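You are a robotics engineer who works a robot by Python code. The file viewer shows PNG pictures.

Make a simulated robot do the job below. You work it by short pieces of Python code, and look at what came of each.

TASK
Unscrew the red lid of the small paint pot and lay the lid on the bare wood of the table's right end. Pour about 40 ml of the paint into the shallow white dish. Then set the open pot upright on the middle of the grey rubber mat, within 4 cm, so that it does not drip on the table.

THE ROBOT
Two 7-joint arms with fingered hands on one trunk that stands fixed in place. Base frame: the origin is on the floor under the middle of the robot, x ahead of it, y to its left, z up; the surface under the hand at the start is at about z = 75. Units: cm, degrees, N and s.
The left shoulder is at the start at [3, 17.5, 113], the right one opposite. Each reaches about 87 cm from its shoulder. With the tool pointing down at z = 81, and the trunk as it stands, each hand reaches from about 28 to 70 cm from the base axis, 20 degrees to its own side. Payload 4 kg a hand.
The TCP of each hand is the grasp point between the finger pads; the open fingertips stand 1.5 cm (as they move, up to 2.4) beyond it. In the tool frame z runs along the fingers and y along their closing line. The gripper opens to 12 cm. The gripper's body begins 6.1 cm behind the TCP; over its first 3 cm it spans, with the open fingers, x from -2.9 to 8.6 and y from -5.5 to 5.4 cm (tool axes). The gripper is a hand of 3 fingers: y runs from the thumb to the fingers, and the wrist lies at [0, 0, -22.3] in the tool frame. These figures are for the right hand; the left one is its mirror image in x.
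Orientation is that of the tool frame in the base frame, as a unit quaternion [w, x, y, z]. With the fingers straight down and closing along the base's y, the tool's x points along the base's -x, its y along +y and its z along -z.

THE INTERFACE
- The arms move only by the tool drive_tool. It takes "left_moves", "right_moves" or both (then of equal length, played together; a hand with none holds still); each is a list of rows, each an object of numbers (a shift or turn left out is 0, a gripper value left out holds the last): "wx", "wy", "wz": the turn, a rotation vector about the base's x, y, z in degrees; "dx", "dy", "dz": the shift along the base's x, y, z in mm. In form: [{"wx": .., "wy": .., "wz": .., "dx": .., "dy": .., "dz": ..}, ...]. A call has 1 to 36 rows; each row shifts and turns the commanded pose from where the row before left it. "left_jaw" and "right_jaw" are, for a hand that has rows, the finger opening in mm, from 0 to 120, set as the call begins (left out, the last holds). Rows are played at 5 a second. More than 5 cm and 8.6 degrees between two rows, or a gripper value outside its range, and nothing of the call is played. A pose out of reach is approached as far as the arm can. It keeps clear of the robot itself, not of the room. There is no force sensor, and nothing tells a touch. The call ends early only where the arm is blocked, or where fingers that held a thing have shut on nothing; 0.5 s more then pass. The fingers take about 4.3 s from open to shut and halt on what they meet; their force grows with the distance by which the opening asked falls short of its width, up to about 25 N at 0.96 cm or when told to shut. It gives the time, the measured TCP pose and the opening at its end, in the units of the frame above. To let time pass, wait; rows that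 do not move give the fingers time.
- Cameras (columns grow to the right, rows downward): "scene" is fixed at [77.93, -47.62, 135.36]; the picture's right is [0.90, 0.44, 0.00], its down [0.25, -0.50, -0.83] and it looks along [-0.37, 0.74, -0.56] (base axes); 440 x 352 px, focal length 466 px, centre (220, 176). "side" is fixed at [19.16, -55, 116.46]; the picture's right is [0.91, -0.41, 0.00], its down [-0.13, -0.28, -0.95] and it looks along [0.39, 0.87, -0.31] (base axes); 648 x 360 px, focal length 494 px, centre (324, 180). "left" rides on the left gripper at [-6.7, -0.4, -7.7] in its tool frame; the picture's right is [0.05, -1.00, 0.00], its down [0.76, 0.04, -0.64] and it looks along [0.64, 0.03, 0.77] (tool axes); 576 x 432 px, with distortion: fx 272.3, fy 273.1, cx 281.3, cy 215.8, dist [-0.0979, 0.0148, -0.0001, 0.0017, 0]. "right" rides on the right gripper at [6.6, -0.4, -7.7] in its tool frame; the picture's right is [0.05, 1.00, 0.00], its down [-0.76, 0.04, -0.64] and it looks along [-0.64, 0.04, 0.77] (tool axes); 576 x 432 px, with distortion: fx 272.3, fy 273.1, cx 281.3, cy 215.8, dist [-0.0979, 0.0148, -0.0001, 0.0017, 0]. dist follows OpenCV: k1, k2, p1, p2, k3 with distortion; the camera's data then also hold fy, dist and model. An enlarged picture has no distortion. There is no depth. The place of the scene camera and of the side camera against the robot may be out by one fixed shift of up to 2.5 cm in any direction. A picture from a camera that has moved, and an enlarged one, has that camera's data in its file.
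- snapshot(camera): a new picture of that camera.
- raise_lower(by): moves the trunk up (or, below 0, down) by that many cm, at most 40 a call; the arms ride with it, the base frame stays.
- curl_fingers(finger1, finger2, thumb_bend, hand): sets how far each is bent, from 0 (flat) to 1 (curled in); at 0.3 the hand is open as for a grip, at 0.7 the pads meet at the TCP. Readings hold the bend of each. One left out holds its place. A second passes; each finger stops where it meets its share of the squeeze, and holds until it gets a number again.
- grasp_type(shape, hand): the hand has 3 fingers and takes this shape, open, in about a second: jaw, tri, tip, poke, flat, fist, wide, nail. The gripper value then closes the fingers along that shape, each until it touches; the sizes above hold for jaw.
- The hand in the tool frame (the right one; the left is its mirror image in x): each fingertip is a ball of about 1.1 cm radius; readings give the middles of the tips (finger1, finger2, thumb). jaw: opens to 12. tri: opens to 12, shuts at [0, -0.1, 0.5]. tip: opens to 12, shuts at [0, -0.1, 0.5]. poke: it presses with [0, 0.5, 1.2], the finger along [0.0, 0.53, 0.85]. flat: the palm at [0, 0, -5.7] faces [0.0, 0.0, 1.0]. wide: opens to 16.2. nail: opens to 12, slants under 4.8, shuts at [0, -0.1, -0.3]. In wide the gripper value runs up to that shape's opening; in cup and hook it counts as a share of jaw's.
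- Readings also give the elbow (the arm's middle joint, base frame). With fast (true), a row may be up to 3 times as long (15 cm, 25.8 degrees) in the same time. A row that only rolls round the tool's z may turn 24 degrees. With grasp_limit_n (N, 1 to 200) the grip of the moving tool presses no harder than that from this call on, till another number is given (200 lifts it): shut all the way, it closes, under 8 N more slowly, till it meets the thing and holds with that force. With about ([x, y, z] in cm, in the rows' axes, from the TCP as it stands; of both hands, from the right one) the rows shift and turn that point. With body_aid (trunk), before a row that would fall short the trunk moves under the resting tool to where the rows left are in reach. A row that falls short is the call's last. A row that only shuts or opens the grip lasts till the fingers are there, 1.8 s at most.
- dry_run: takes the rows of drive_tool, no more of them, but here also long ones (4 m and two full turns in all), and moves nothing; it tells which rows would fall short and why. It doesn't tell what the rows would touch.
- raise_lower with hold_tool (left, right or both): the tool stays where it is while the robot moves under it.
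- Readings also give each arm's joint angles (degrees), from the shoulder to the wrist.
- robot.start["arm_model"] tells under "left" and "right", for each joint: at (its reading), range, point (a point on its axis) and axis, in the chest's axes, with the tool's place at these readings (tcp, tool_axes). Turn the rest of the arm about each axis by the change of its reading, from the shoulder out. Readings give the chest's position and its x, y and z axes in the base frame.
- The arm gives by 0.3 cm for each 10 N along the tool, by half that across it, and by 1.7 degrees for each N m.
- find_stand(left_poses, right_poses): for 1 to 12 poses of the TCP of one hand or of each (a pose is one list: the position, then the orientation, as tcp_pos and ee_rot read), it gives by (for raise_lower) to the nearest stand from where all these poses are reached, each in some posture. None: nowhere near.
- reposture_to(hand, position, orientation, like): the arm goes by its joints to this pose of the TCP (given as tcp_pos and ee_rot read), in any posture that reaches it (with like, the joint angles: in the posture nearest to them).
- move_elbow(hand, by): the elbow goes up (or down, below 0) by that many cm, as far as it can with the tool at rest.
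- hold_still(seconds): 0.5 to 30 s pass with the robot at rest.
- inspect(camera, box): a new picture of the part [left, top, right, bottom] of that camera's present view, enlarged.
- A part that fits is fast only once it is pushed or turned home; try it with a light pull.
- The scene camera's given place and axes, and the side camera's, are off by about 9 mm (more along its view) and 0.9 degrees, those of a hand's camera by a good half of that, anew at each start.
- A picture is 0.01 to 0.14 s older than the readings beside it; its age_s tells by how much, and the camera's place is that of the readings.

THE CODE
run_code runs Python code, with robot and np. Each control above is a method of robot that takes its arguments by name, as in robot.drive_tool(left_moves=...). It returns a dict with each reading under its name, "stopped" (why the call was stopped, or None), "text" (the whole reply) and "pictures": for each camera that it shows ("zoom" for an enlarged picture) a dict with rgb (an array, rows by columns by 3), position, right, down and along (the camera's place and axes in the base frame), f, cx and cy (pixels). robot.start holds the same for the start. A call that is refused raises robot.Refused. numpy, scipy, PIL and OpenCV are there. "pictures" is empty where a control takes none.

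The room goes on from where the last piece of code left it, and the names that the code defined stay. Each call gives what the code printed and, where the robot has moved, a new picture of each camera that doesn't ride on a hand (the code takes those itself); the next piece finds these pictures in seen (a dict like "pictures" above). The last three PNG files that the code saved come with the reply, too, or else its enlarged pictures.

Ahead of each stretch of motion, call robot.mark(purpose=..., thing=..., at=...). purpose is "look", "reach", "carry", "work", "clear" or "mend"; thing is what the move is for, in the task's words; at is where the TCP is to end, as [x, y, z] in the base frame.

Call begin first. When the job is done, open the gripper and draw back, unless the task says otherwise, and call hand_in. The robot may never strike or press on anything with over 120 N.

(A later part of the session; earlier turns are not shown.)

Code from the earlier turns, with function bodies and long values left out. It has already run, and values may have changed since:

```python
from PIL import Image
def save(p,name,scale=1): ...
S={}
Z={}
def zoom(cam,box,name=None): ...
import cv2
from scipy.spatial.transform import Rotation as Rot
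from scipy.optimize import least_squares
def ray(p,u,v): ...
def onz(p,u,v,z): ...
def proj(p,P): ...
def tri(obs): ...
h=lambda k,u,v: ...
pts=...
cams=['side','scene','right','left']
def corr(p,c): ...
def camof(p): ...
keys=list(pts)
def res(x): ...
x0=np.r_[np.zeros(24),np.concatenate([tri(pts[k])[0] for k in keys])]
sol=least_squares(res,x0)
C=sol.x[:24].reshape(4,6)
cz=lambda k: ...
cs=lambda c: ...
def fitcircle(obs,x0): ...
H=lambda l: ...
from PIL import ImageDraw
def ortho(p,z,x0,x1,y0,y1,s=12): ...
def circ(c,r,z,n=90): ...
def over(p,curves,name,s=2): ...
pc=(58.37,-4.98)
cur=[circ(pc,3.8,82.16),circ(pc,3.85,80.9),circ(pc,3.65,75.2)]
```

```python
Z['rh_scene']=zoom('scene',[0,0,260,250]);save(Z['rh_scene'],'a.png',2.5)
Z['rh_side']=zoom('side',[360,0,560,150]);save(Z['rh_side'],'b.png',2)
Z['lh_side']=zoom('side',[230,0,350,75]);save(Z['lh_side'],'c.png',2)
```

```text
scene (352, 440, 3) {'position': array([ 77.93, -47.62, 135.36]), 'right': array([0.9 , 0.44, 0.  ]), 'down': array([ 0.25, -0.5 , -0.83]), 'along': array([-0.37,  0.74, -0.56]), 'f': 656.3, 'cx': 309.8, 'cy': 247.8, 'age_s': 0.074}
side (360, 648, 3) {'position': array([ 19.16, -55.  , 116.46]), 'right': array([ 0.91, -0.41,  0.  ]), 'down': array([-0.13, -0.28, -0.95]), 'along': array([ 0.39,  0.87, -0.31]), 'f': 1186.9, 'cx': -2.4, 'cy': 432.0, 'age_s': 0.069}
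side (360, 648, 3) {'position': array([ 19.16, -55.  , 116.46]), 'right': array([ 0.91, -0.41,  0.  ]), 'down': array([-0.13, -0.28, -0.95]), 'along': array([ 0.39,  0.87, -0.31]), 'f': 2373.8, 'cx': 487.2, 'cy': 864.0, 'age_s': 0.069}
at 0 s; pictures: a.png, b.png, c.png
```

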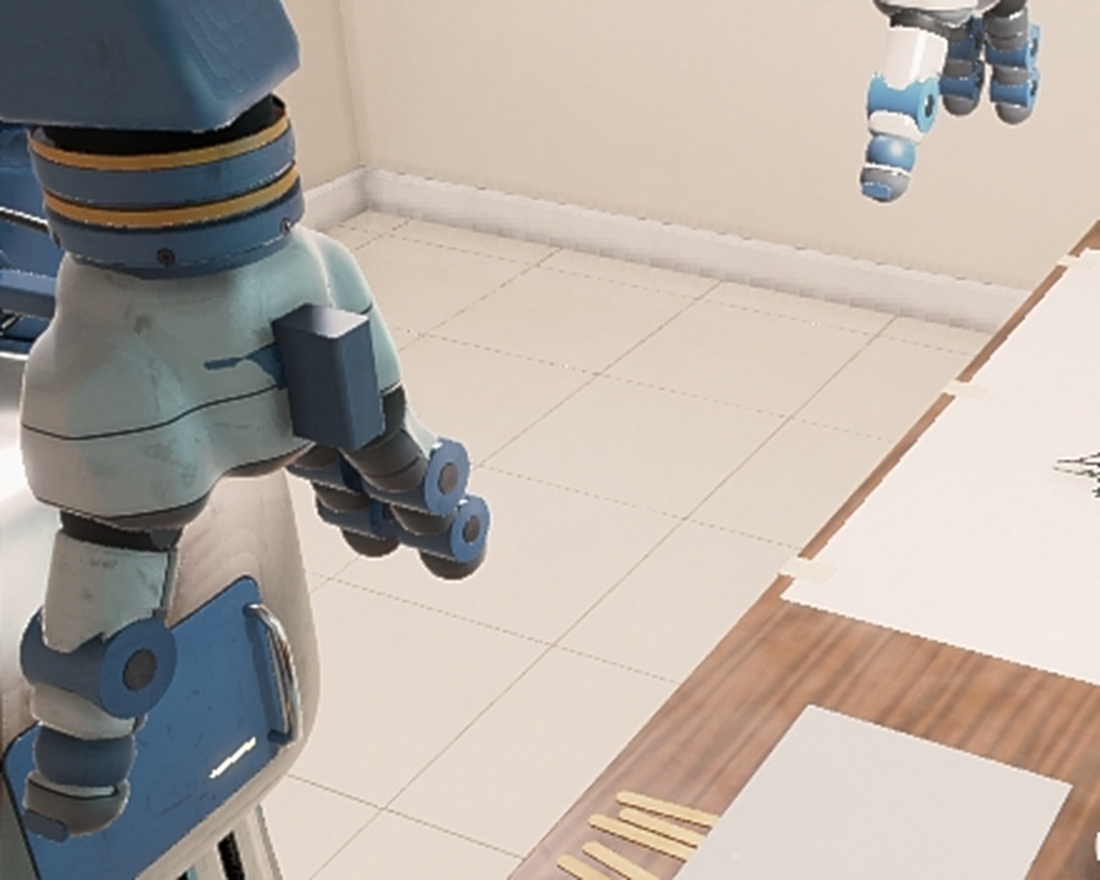

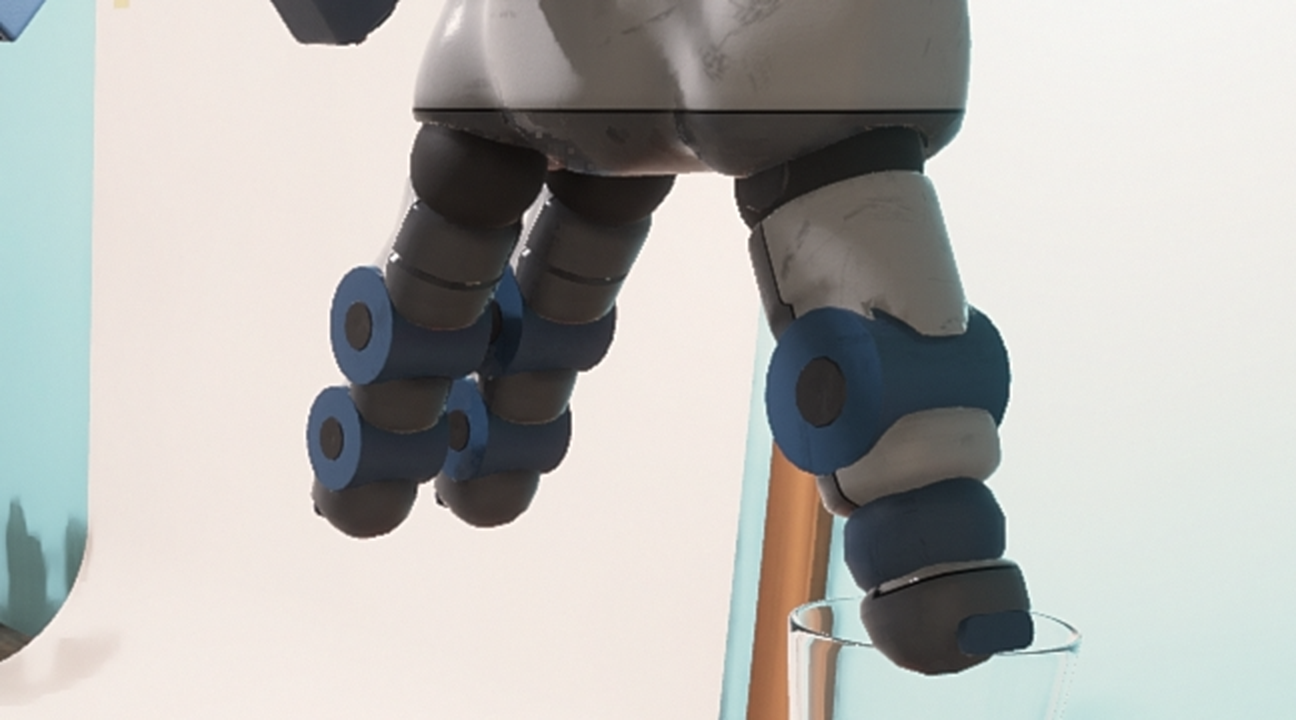

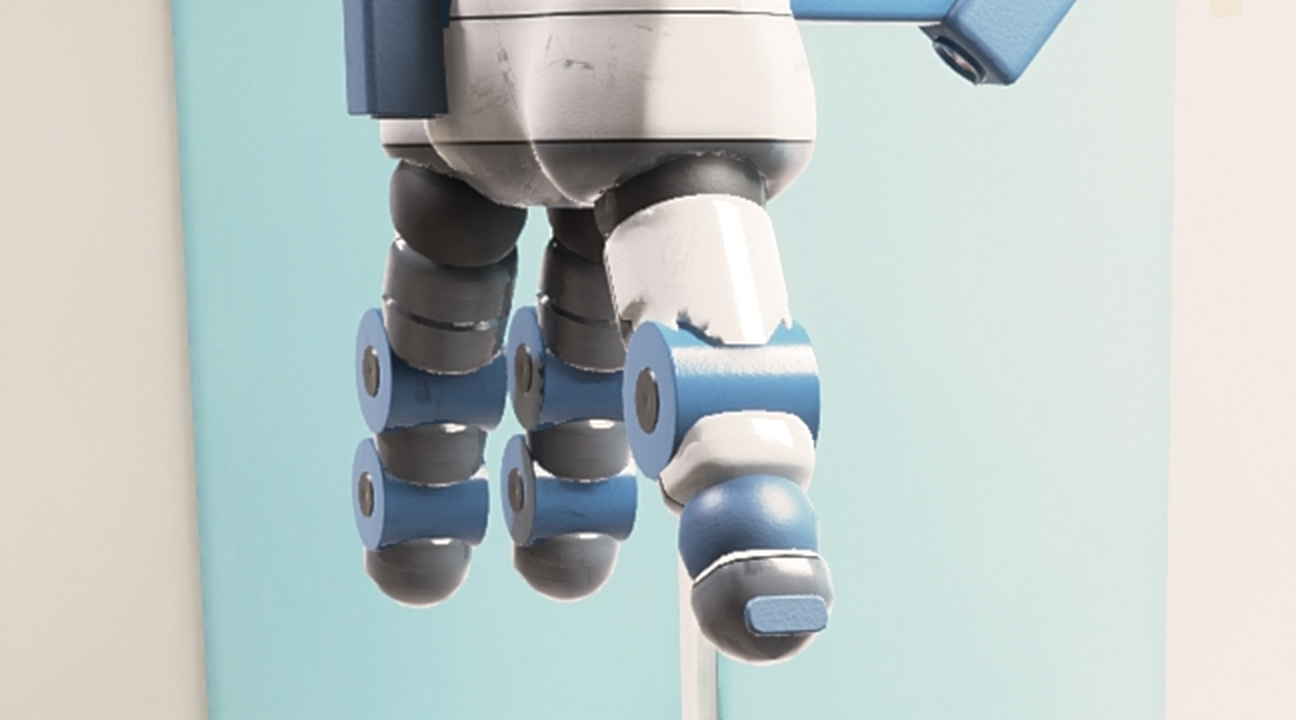

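```python
st=robot.start
def RM(q): return Rot.from_quat([q[1],q[2],q[3],q[0]]).as_matrix()
def Q(R):
    q=Rot.from_matrix(R).as_quat();return [float(q[3]),float(q[0]),float(q[1]),float(q[2])]
def tips(r,hand): return np.array(r[hand+'_tcp_pos'])+np.array(r[hand+'_fingertips'])@RM(r[hand+'_ee_rot']).T
TL,TR=tips(st,'left'),tips(st,'right');print(TL,TR)
h25=lambda k,u,v:(Z[k],(u+.5)/2.5-.5,(v+.5)/2.5-.5)
known=[(TR[0],h('rh_side',366,487)),(TR[1],h('rh_side',487,477)),(TR[2],h('rh_side',937,600)),
(TL[1],h('lh_side',418,555)),(TL[0],h('lh_side',567,549)),(TL[2],h('lh_side',761,595)),
(TR[1],h25('rh_scene',452,546)),(TR[0],h25('rh_scene',370,525)),(TR[2],h25('rh_scene',78,785)),
(TL[2],h25('rh_scene',885,178)),(TL[1],h25('rh_scene',962,95)),(TL[0],h25('rh_scene',1015,103))]
for P,(p,u,v) in known: print(proj(p,P)[0]-[u,v],proj(corr(p,C[camof(p)]),P)[0]-[u,v])
def res2(x):
    Cc=x[:24].reshape(4,6);r=list(res(x))
    for P,(p,u,v) in known:
        o,d=ray(corr(p,Cc[camof(p)]),u,v);e=(P-o)-d*((P-o)@d);r+=list(e/0.12)
    return np.array(r)
sol=least_squares(res2,sol.x);C=sol.x[:24].reshape(4,6);print(C);print(dict(zip(keys,sol.x[24:].reshape(-1,3))),sol.cost)
for P,(p,u,v) in known: print(proj(corr(p,C[camof(p)]),P)[0]-[u,v])
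def meas():
  print('lid',fitcircle([(cz('pot_side'),[(224,88),(305,49),(424,108),(345,147),(270,135),(390,69),(250,59)]),(cz('pot_scene'),[(110,115),(217,35),(331,120),(225,205),(140,178),(300,60)]),(cz('pot_right'),[(188,290),(325,173),(411,245),(272,373),(220,213),(375,329)])],[55,-8,83,3.7]))
  print('dish',fitcircle([(cz('mat_side'),H([(718,118),(850,61),(890,190),(780,171),(1000,95),(1000,170),(760,74)])),(cz('mat_scene'),H([(578,335),(688,263),(840,368),(760,437),(620,402),(800,300)]))],[68,22,78,6]))
  print('cup',fitcircle([(cz('mat_side'),H([(1014,143),(1095,110),(1200,157),(1125,187)])),(cz('mat_scene'),H([(596,460),(660,416),(755,482),(692,528)]))],[68,8,82,3]))
meas()
def ony(p,u,v,y):
    o,d=ray(p,u,v);return o+d*(y-o[1])/d[1]
for uv in [(1010,85),(985,85),(921,27),(1075,0),(790,20),(348,116),(445,116),(385,155),(812,140)]:
    print(uv,ony(cz('lh_side'),uv[0]/2,uv[1]/2,29.2)-np.array(st['left_tcp_pos']))
```

```text
[[ 50.9   36.65 110.34]
 [ 47.89  36.65 110.44]
 [ 49.41  22.44 110.52]] [[ 46.01 -12.88 109.37]
 [ 48.97 -12.92 109.32]
 [ 47.58 -27.07 109.55]]
[-11.12 -14.36] [-2.89  1.7 ]
[-11.51 -12.18] [-3.8   3.78]
[-12.2  -20.47] [-5.31  1.45]
[-13.12 -16.71] [ 2.18 -1.91]
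[-14.46 -12.99] [0.42 1.85]
[-15.31 -15.51] [0.22 2.54]
[-7.1  -7.46] [-6.03 -0.64]
[-4.66 -8.27] [-2.94 -1.48]
[-12.12  -7.19] [-4.31 -1.76]
[ 2.97 -7.22] [-1.54 -0.13]
[ 3.12 -6.07] [-2.02  0.49]
[ 3.33 -5.59] [-2.24  1.12]
[[-0.43  0.15  0.61 -0.07 -0.08  0.05]
 [-0.5  -0.96  1.45 -0.05 -0.61 -0.59]
 [ 0.18  0.02  0.09  0.27  0.04 -0.03]
 [-0.4  -0.11 -0.26  0.01  0.33 -0.41]]
{'nl': array([44.64, 25.91, 75.16]), 'nr': array([44.61,  5.93, 75.27]), 'fr': array([61.52,  5.87, 75.24]), 'fl': array([61.54, 25.72, 75.16]), 'spot': array([51.88,  8.39, 75.29]), 'spot2': array([46.86, 11.39, 75.29])} 9.504498708955744
[-0.11 -0.2 ]
[-0.98  1.79]
[ 0.27 -1.48]
[ 1.23 -2.82]
[-0.44  0.83]
[0.34 0.97]
[-1.99  0.21]
[ 0.73 -0.72]
[0.14 0.38]
[ 0.88 -0.48]
[-0.2  -0.04]
[-0.31  0.63]
lid (array([58.1 , -5.08, 82.26,  3.78]), np.float64(0.10762220522547805))
dish (array([70.05, 20.21, 77.44,  5.53]), np.float64(0.10222258507658477))
cup (array([71.06,  8.71, 81.05,  2.89]), np.float64(0.0564717077861987))
(1010, 85) [ 7.76 -0.35  8.07]
(985, 85) [ 7.26 -0.35  8.07]
(921, 27) [ 5.98 -0.35  9.05]
(1075, 0) [ 9.07 -0.35  9.57]
(790, 20) [ 3.41 -0.35  9.13]
(348, 116) [-4.9  -0.35  7.44]
(445, 116) [-3.14 -0.35  7.45]
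(385, 155) [-4.26 -0.35  6.8 ]
(812, 140) [ 3.82 -0.35  7.09]
at 0 s; pictures: none, as the robot has not moved
```

```python
def onx(p,u,v,x):
    o,d=ray(p,u,v);return o+d*(x-o[0])/d[0]
Rr=RM(st['right_ee_rot']);pr=np.array(st['right_tcp_pos'])
tl=lambda P:(P-pr)@Rr
p=cz('rh_side');q=cs('right')
for n,a,b in [('f1 pip',(357,326),(1054,438)),('f1 dip',(331,439),(1001,348)),('th',(821,391),(141,480))]:
    X,e=tri([(p,a[0]/2,a[1]/2),(q,b[0]/2,b[1]/2)]);print(n,tl(X),e)
for uv in [(357,266),(357,384),(331,387),(331,490)]: print(uv,tl(onx(p,uv[0]/2,uv[1]/2,44.55)))
for uv in [(821,308),(821,474)]: print(uv,tl(onx(p,uv[0]/2,uv[1]/2,45.8)))
print('f1 base',tl(onx(p,479/2,160/2,46.0)),'th base',tl(onx(p,828/2,160/2,47.5)))
p=cz('rh_scene')
for uv in [(272,320),(313,305),(370,316),(334,338),(348,449),(384,430),(293,432)]:
    print('box',uv,tl(ony(p,uv[0]/2.5,uv[1]/2.5,-19.89-1)),tl(ony(p,uv[0]/2.5,uv[1]/2.5,-19.89+1)))
print('glass',fitcircle([(cs('side'),H([(958,505),(1010,482),(1073,512),(1022,531)])),(cs('scene'),[(282,322),(310,299),(341,325),(312,347)])],[72,-4,83,4]))
for n,a,b in [('fl1',(327,180),(366,154)),('fl2',(347,166),(412,149)),('yellow',(275,182),(333,136))]:
    print(n,tri([(cs('side'),*a),(cs('scene'),*b)]))
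cur=[circ(pr,r,pr[2]+z) for r,z in [(3.6,12.5),(3.6,15.5),(4.5,16.5)]]
over(p,cur,'a.png',2)
```

```text
f1 pip [ 2.57  6.08 -2.93] [0.09, 0.09]
f1 dip [ 2.52  6.92 -0.59] [0.09, 0.09]
th [ 1.35 -5.73 -2.9 ] [0.06, 0.06]
(357, 266) [ 2.94  5.44 -4.13]
(357, 384) [ 2.94  5.23 -1.89]
(331, 387) [ 2.94  6.18 -1.73]
(331, 490) [2.94 6.01 0.3 ]
(821, 308) [ 1.69 -5.86 -4.15]
(821, 474) [ 1.69 -6.25 -1.64]
f1 base [ 1.49  3.68 -6.13] th base [-0.01 -3.84 -6.29]
box (272, 320) [ -3.46  -1.   -10.76] [-1.55  1.   -9.59]
box (313, 305) [ -4.81  -1.   -11.41] [ -2.99   1.   -10.28]
box (370, 316) [ -6.45  -1.   -11.46] [ -4.75   1.   -10.33]
box (334, 338) [ -5.29  -1.   -10.67] [-3.5   1.   -9.49]
box (348, 449) [-5.19 -1.   -7.7 ] [-3.4  1.  -6.3]
box (384, 430) [-6.4 -1.  -8.5] [-4.69  1.   -7.17]
box (293, 432) [-3.51 -1.   -7.77] [-1.6   1.   -6.38]
glass (array([71.01, -5.12, 84.2 ,  4.11]), np.float64(0.16065275990529893))
fl1 (array([68.05, 52.99, 78.66]), [0.09, 0.09])
fl2 (array([77.61, 60.49, 78.95]), [0.38, 0.38])
yellow (array([57.76, 63.11, 76.23]), [0.35, 0.35])
at 0 s; pictures: a.png
```

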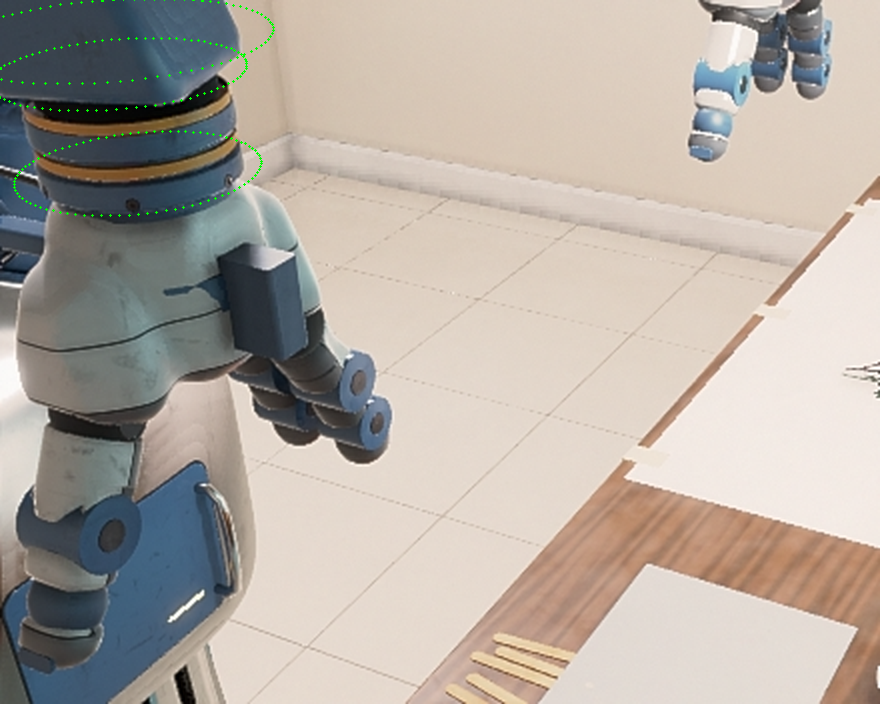

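```python
from scipy.spatial.transform import Slerp
from scipy.interpolate import CubicSpline, PchipInterpolator
Rz=lambda a:Rot.from_euler('z',a,degrees=True).as_matrix()
Ry=lambda a:Rot.from_euler('y',a,degrees=True).as_matrix()
Rdown=np.diag([-1.,1,-1])
def Rside(A,th): return Rz(A)@Ry(-(90-th))@Rdown
def Rtop(beta): return Rz(beta-90)@Rdown
cmd={hd:(np.array(st[hd+'_tcp_pos'],float),RM(st[hd+'_ee_rot'])) for hd in ['left','right']}
def torows(start,poses):
    rows=[];p0,R0=start
    for p,R in poses:
        w=Rot.from_matrix(R@R0.T).as_rotvec(degrees=True);d=(np.array(p)-p0)*10
        rows.append(dict(wx=float(w[0]),wy=float(w[1]),wz=float(w[2]),dx=float(d[0]),dy=float(d[1]),dz=float(d[2])));p0,R0=np.array(p,float),R
    return rows
POT=np.array([58.1,-5.08]);A=-55;TH=14
av=lambda A:np.array([np.cos(np.radians(A)),np.sin(np.radians(A)),0])
gL=np.r_[POT,78.1]-0.55*av(A)
preL=gL-9*av(A)+[0,0,2.5]
gR=np.r_[POT,82.7]
Lp=[(preL,Rside(A,TH)),(gL,Rside(A,TH))]+[(gL,Rside(A,TH))]*6
Rp=[(gR+[0,0,12],Rtop(95))]*2+[(gR,Rtop(b)) for b in [95,115,135,155,175,195]]
r=robot.dry_run(left_moves=torows(cmd['left'],Lp),right_moves=torows(cmd['right'],Rp))
print(r['text']);print(r.keys())
```

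```text
every row is in reach
left fingertips at the last pose, as now bent (base frame): [[64.0, -1.2, 79.5], [63.6, -0.7, 76.6], [52.0, -9.0, 78.1]]
right fingertips at the last pose, as now bent (base frame): [[51.8, -8.4, 82.3], [51.0, -5.5, 82.3], [65.1, -3.2, 82.5]]
dict_keys(['stopped', 'text', 'every row is in reach', 'left fingertips at the last pose, as now bent (base frame)', 'right fingertips at the last pose, as now bent (base frame)', 'pictures'])
at 0 s; pictures: scene, side
```

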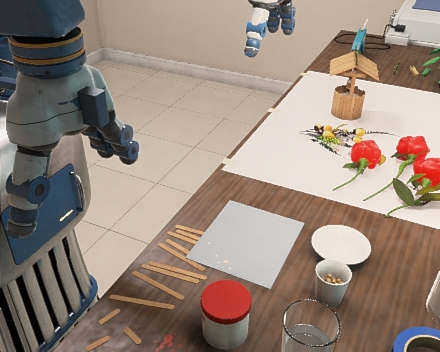

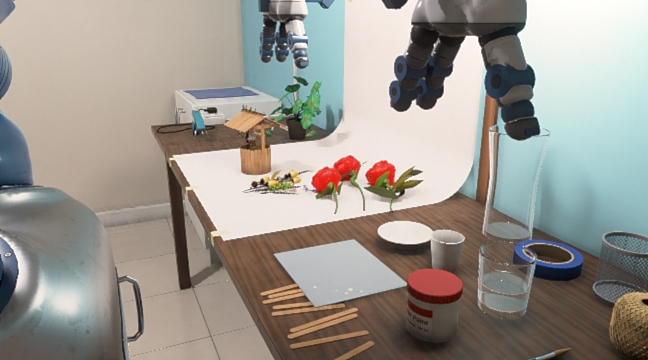

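```python
DISH=np.array([70.05,20.2]);MAT=np.array([53.08,15.86])
Lp=[(preL,Rside(A,TH)),(gL,Rside(A,TH)),(gL+[0,0,6],Rside(A,TH)),(np.array([58,18,86.]),Rside(-45,TH)),(np.array([64,24.5,82.]),Rside(-35,TH+20)),(np.array([65,23.7,83.]),Rside(-35,TH+50)),(np.array([65,23.7,84.]),Rside(-35,TH+70)),(np.array([64,24.5,82.]),Rside(-35,TH)),(np.r_[MAT,78.4],Rside(-40,TH))]
print(robot.dry_run(left_moves=torows(cmd['left'],Lp))['text'])
ease=lambda t:t*t*(3-2*t)
def bez(P,t):
    P=[np.array(p,float) for p in P]
    while len(P)>1: P=[a+(b-a)*t for a,b in zip(P,P[1:])]
    return P[0]
def slerp(R0,R1,t): return Rot.from_rotvec(Rot.from_matrix(R1@R0.T).as_rotvec()*t).as_matrix()@R0
def path(hand,ctrl,R1,n,rot_end=1.0,rot_start=0.0,start=None):
    p0,R0=start if start is not None else cmd[hand];out=[]
    for i in range(1,n+1):
        t=i/n;out.append((bez([p0]+list(ctrl),ease(t)),slerp(R0,R1,ease(float(np.clip((t-rot_start)/(rot_end-rot_start),0,1))))))
    return out
def show(r,hands=('left','right')):
    print('t',r['time_s'],'stopped',r['stopped'],'chest',r.get('chest position'))
    for hd in hands:
        e=Rot.from_matrix(RM(r[hd+'_ee_rot'])@cmd[hd][1].T).as_rotvec(degrees=True)
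        print(hd,r[hd+'_tcp_pos'],'err',np.array(r[hd+'_tcp_pos'])-cmd[hd][0],e,'w',r[hd+'_gripper_width'],'bend',r[hd+'_bend'],'\n  tips',r[hd+'_fingertips'],'\n  j',r[hd+'_joint angles'],'elbow',r[hd+'_elbow'])
def go(left=None,right=None,dry=False,quiet=False,**kw):
    global last
    a={}
    if left is not None: a['left_moves']=torows(cmd['left'],left)
    if right is not None: a['right_moves']=torows(cmd['right'],right)
    if dry:
        for k,v in a.items(): print(k,'max',max(np.linalg.norm([x['dx'],x['dy'],x['dz']]) for x in v),max(np.linalg.norm([x['wx'],x['wy'],x['wz']]) for x in v))
        r=robot.dry_run(**a);print(r['text']);return r
    r=robot.drive_tool(**a,**kw);last=r
    if left is not None: cmd['left']=(np.array(left[-1][0],float),left[-1][1])
    if right is not None: cmd['right']=(np.array(right[-1][0],float),right[-1][1])
    if r['stopped']: print(r['text'])
    if not quiet: show(r)
    return r
PL=path('left',[[47,13,88],preL],Rside(A,TH),22,rot_end=0.9)
hovR=np.r_[POT,93.]
PR=path('right',[[56,-8,104],hovR],Rtop(93),22)
r=go(PL,PR,dry=True)
```

```text
every row is in reach
left fingertips at the last pose, as now bent (base frame): [[58.2, 20.8, 79.8], [57.7, 21.2, 76.9], [48.6, 10.2, 78.4]]
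left_moves max 29.575256459294337 6.911307807658993
right_moves max 17.275086992562176 0.20398196844477867
every row is in reach
left fingertips at the last pose, as now bent (base frame): [[58.9, 6.1, 82.1], [58.5, 6.7, 79.1], [46.9, -1.6, 80.6]]
right fingertips at the last pose, as now bent (base frame): [[56.3, 1.8, 92.5], [59.3, 2.0, 92.5], [58.5, -12.3, 92.7]]
at 0 s; pictures: scene, side
```

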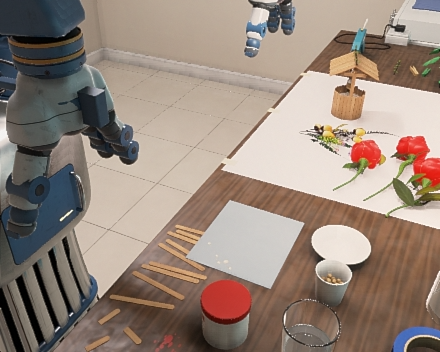

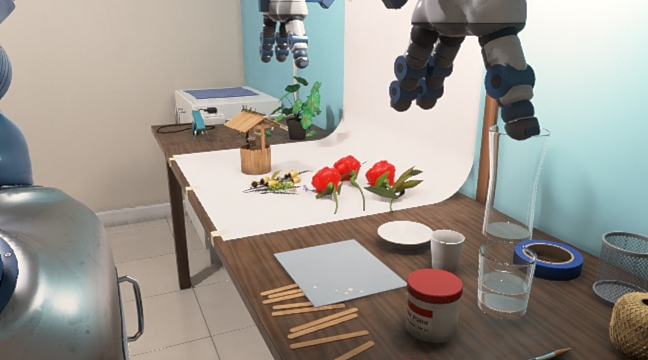

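```python
robot.mark(purpose='reach',thing='small paint pot and its red lid',at=[float(x) for x in gL])
r=go(PL,PR,left_jaw=100,right_jaw=94)
def snap(c): return robot.snapshot(camera=c)['pictures'][c]
pl=snap('left');prr=snap('right');save(pl,'l.png',2);save(prr,'r.png',2)
save(zoom('side',[200,100,560,360]),'s.png',2)
```

```text
t 5.0 stopped None chest [0.07, 0.03, 113.03]
left [52.6, 2.8, 80.73] err [-0.02  0.06  0.13] [-0.12 -0.11 -0.07] w 10.04 bend [0.37, 0.37, 0.37] 
  tips [[-1.45, 6.1, 0.44], [1.53, 6.09, 0.54], [0.03, -6.21, 0.25]] 
  j [66.9, 103.4, 59.1, 101.7, -54.0, 6.9, 16.3] elbow [18.17, 40.52, 94.38]
right [58.21, -5.06, 93.0] err [0.11 0.02 0.  ] [0.11 0.23 0.21] w 9.44 bend [0.39, 0.39, 0.39] 
  tips [[1.56, 5.76, 0.5], [-1.55, 5.71, 0.48], [0.06, -5.95, 0.34]] 
  j [-7.0, 59.2, 10.6, 69.6, -33.0, 61.1, -61.5] elbow [32.95, -18.2, 127.6]
side (360, 648, 3) {'position': array([ 19.16, -55.  , 116.46]), 'right': array([ 0.91, -0.41,  0.  ]), 'down': array([-0.13, -0.28, -0.95]), 'along': array([ 0.39,  0.87, -0.31]), 'f': 684.8, 'cx': 246.5, 'cy': 110.8, 'age_s': 0.074}
at 5 s; pictures: scene, side, l.png, r.png, s.png
```

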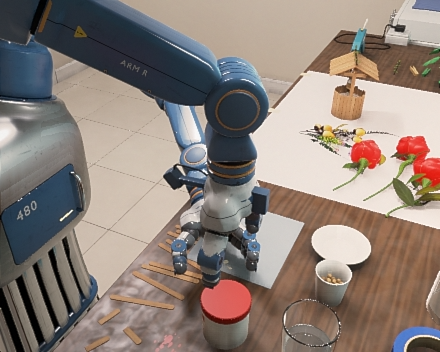

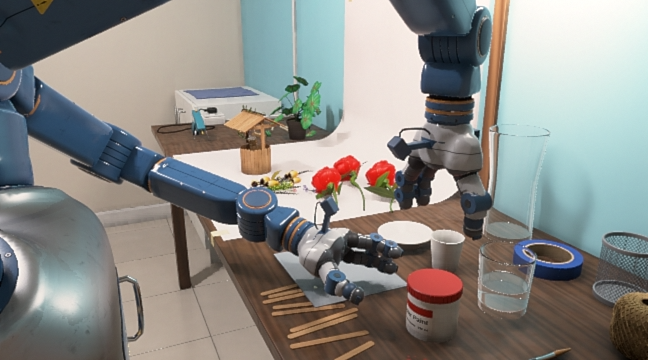

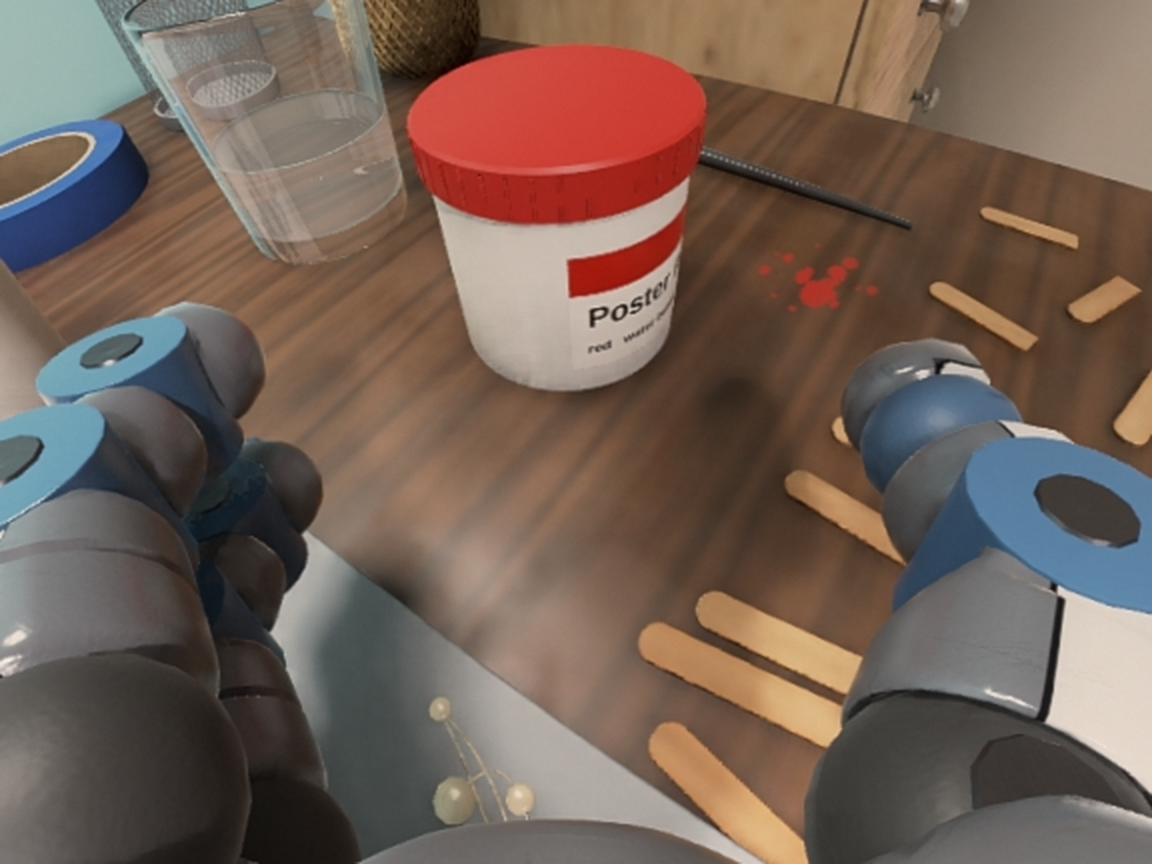

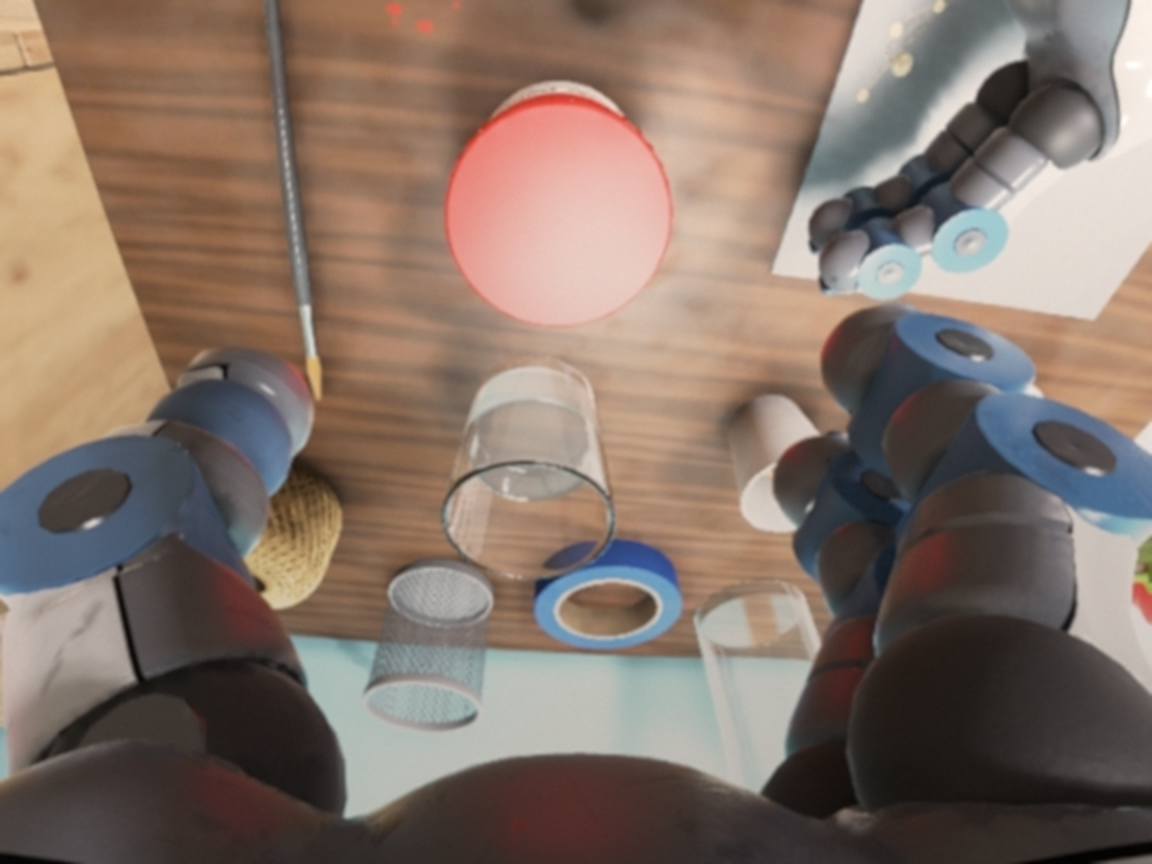

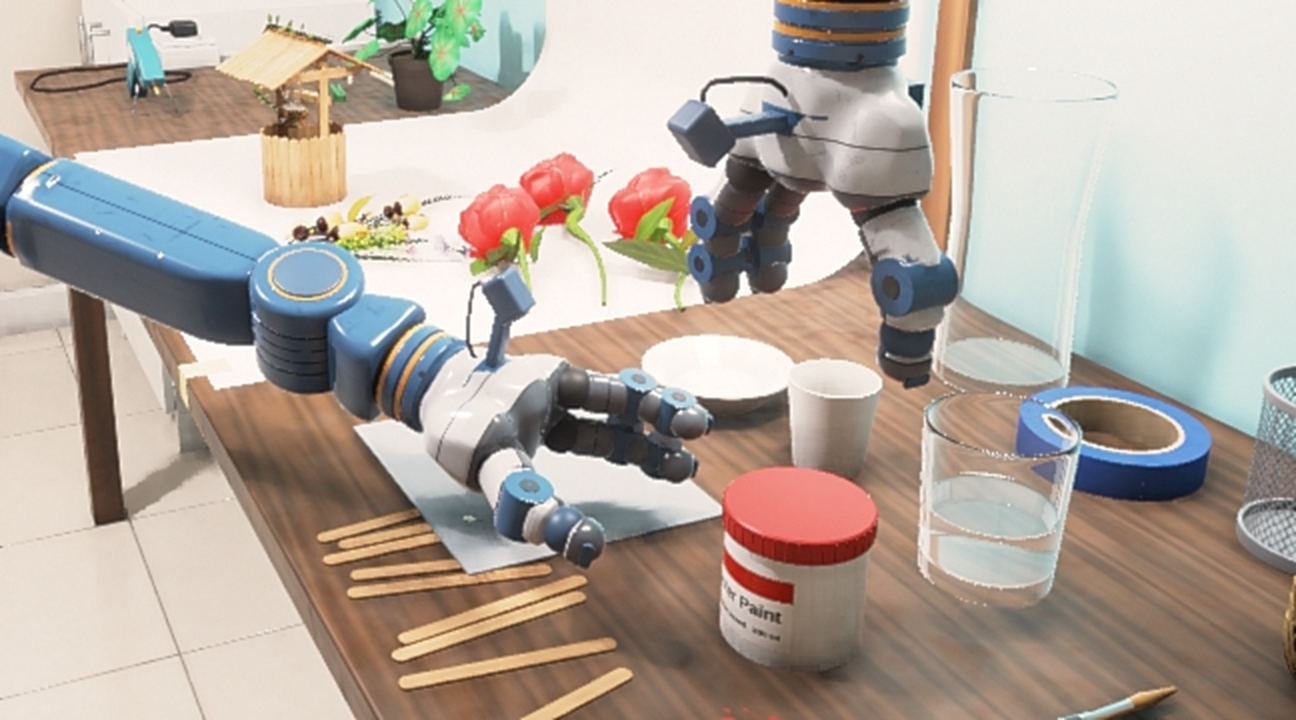

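```python
for k in Z: Z[k]['cam']=cams[camof(Z[k])]
for c in S: S[c]['cam']=c
pl['cam']='left';prr['cam']='right';Z['l1']=pl;Z['r1']=prr
def snap(c):
    p=robot.snapshot(camera=c)['pictures'][c];p['cam']=c;return p
def zoom(cam,box,name=None,s=2):
    p=robot.inspect(camera=cam,box=[int(b) for b in box])['pictures']['zoom'];p['cam']=cam
    if name: save(p,name,s)
    return p
def cc(p,Cm=None):
    c=(CC if Cm is None else Cm)[cams.index(p['cam'])]
    B=np.c_[p['right'],p['down'],p['along']];q=dict(p)
    q['position']=np.array(p['position'])+B@c[:3];B2=B@Rot.from_rotvec(np.radians(c[3:])).as_matrix()
    q['right'],q['down'],q['along']=B2.T;return q
r1=last
pts['fr'].append(h('r1',773,273));pts['fl'].append(h('r1',1095,319));pts['spot']+= [h('r1',902,64),h('l1',455,802)]
pts['spot3']=[h('mat_side',629,450),h('mat_scene',221,454),h('mat_right',401,507),h('mat_left',590,144),h('r1',863,96),h('l1',441,709)]
pts['splat']=[h('mat_left',1110,115),h('l1',765,270),h('r1',425,26)]
pts['brush']=[h('l1',912,226),(S['right'],603/2,133/2)]
pts['brushtip']=[h('r1',318,400),(S['right'],572/2,395/2),(S['side'],1142/2,698/2)]
keys=list(pts)
T1L,T1R=tips(r1,'left'),tips(r1,'right')
known2=known+[(T1L[0],h('l1',205,361)),(T1L[1],h('l1',276,488)),(T1L[2],h('l1',912,405)),(T1R[0],h('r1',880,361)),(T1R[1],h('r1',820,478)),(T1R[2],h('r1',246,410)),(T1L[0],h('r1',849,260)),(T1L[1],h('r1',835,225))]
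lidobs=[(Z['pot_side'],[(224,88),(305,49),(424,108),(345,147),(270,135),(390,69),(250,59)]),(Z['pot_scene'],[(110,115),(217,35),(331,120),(225,205),(140,178),(300,60)]),(Z['pot_right'],[(188,290),(325,173),(411,245),(272,373),(220,213),(375,329)]),
(pl,H([(409,125),(575,44),(706,100),(540,175),(460,68),(660,57),(650,156),(450,164)])),(prr,H([(448,210),(560,103),(670,212),(560,326),(480,293),(640,290),(480,135),(640,137)]))]
def res3(x):
    Cm=x[:24].reshape(4,6);L=x[24:28];X=x[28:].reshape(-1,3);r=[]
    for k,P in zip(keys,X):
        for p,u,v in pts[k]:
            o,d=ray(cc(p,Cm),u,v);e=(P-o)-d*((P-o)@d);r+=list(e/0.1)
    for P,(p,u,v) in known2:
        o,d=ray(cc(p,Cm),u,v);e=(P-o)-d*((P-o)@d);r+=list(e/0.12)
    for p,uv in lidobs:
        q=cc(p,Cm);r+=[(np.hypot(*(onz(q,u,v,L[2])[:2]-L[:2]))-L[3])/0.12 for u,v in uv]
    sig=np.array([[1.3]*3+[.6]*3]*2+[[.3]*3+[.35]*3]*2)
    return np.r_[r,(Cm/sig).ravel()]
x0=np.r_[np.zeros(24),58.1,-5.1,82.2,3.8,np.concatenate([tri(pts[k])[0] for k in keys])]
sol=least_squares(res3,x0);CC=sol.x[:24].reshape(4,6);print(CC,sol.x[24:28],dict(zip(keys,sol.x[28:].reshape(-1,3))),sol.cost)
L=sol.x[24:28]
cur=[circ(L,L[3],L[2]),circ(L,3.85,L[2]-1.27),circ(L,3.65,75.3),circ(L,3.4,74.9)]
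over(cc(pl),cur,'l.png');over(cc(prr),cur,'r.png')
```

```text
[[-0.27 -0.68  0.02 -0.07 -0.21  0.09]
 [-0.98 -0.69 -1.05 -0.14  0.84 -0.05]
 [ 0.02  0.33  0.1   0.36  0.32  0.29]
 [-0.03  0.06  0.84 -0.43  0.02  0.23]] [57.97 -4.99 82.32  3.79] {'nl': array([44.52, 25.99, 75.3 ]), 'nr': array([44.52,  6.09, 75.33]), 'fr': array([61.4 ,  6.03, 75.26]), 'fl': array([61.42, 25.88, 75.19]), 'spot': array([51.76,  8.58, 75.3 ]), 'spot2': array([46.76, 11.55, 75.35]), 'spot3': array([53.17,  7.36, 75.31]), 'splat': array([ 52.9 , -10.84,  74.92]), 'brush': array([ 48.69, -16.66,  75.08]), 'brushtip': array([ 71.22, -17.48,  75.75])} 21.711754494785307
at 5 s; pictures: l.png, r.png
```

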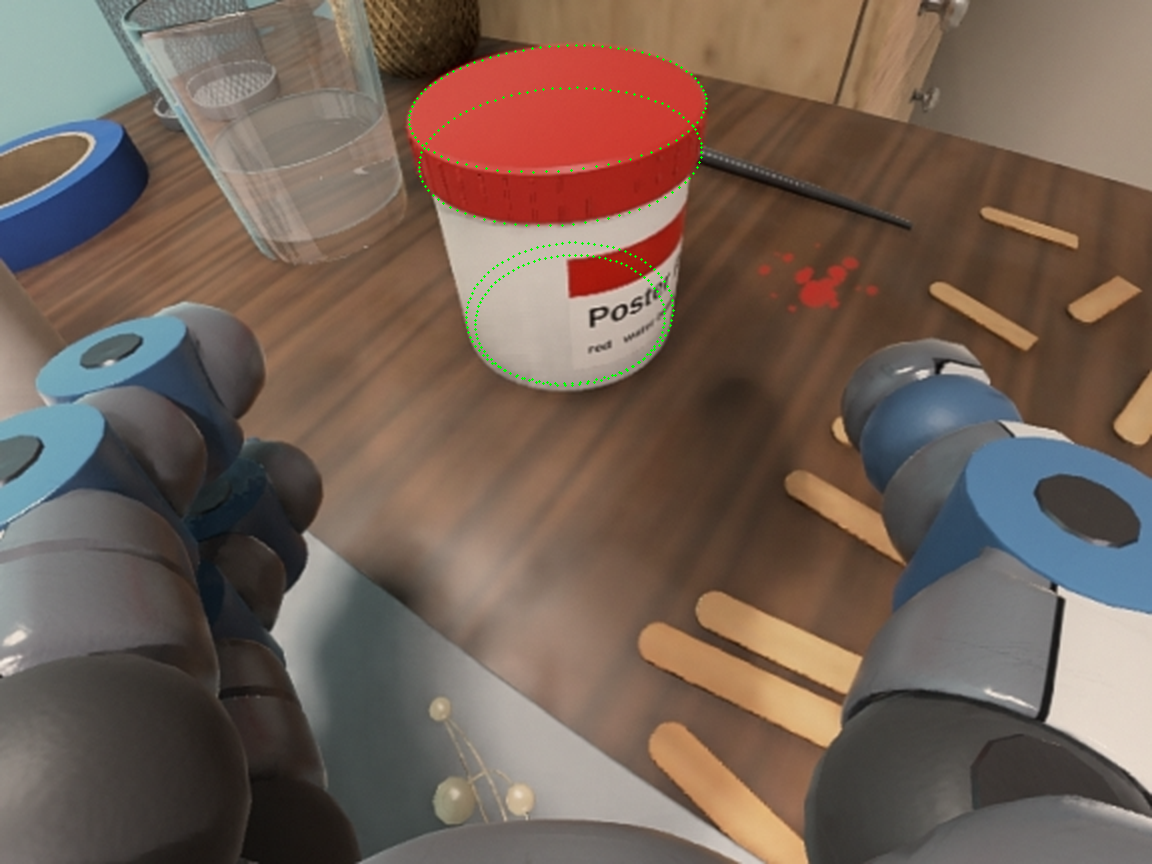

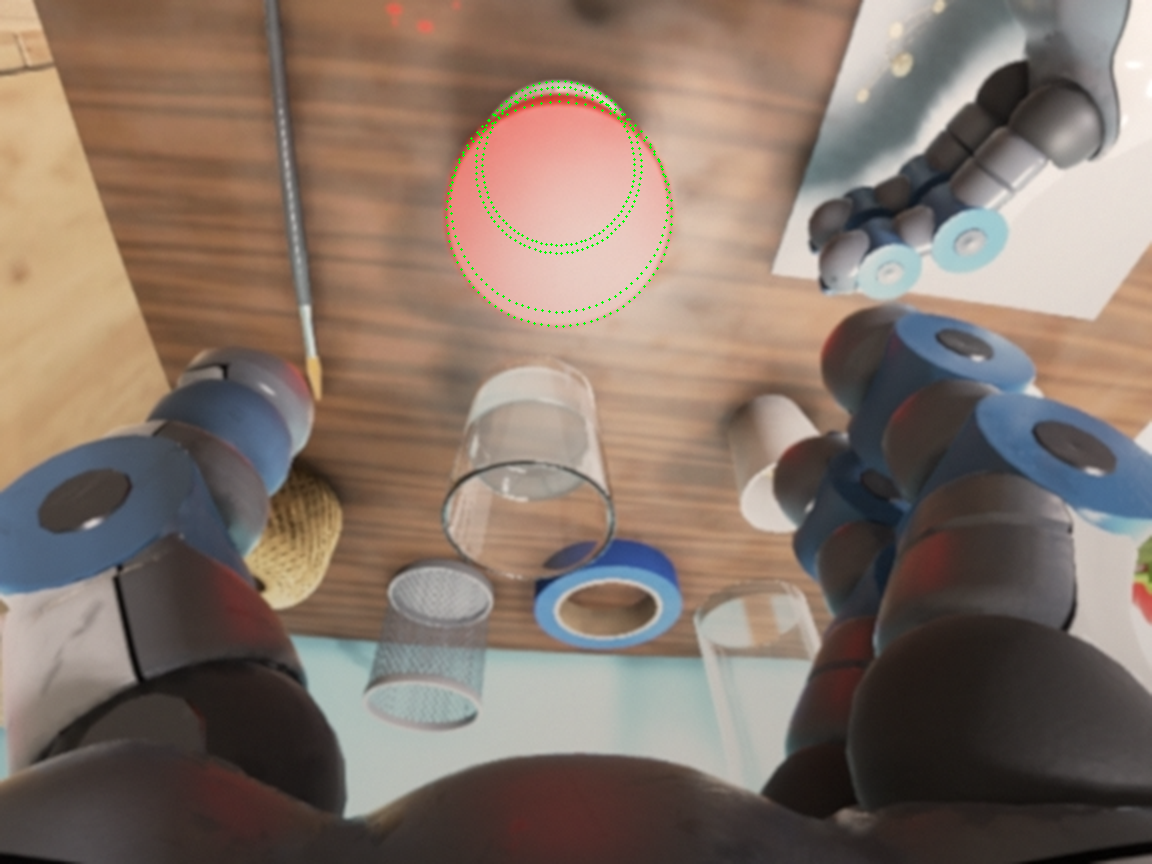

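```python
POT=np.array([58.0,-5.0]);TH=13
gL=np.r_[POT,78.05]-0.3*av(A)
PL=path('left',[gL-3.5*av(A)+[0,0,0.3],gL],Rside(A,TH),9)
robot.mark(purpose='reach',thing='small paint pot',at=[float(x) for x in gL])
r=go(PL)
pl=snap('left');save(pl,'l.png',2);prr=snap('right');save(prr,'r.png',2);p=zoom('side',[320,230,520,360],'s.png')
```

```text
t 7.1 stopped None chest [0.07, 0.03, 113.03]
left [57.74, -4.66, 78.0] err [-0.09  0.09 -0.05] [ 0.04 -0.3   0.05] w 10.04 bend [0.37, 0.37, 0.37] 
  tips [[-1.45, 6.1, 0.44], [1.53, 6.09, 0.54], [0.03, -6.21, 0.25]] 
  j [53.9, 114.2, 64.2, 85.4, -53.9, 7.5, 12.6] elbow [22.91, 33.04, 91.07]
right [58.21, -5.06, 93.01] err [0.11 0.02 0.01] [0.11 0.23 0.21] w 9.44 bend [0.39, 0.39, 0.39] 
  tips [[1.56, 5.76, 0.5], [-1.55, 5.71, 0.48], [0.06, -5.95, 0.34]] 
  j [-7.0, 59.2, 10.6, 69.6, -33.0, 61.1, -61.5] elbow [32.95, -18.2, 127.6]
at 7 s; pictures: scene, side, l.png, r.png, s.png
```

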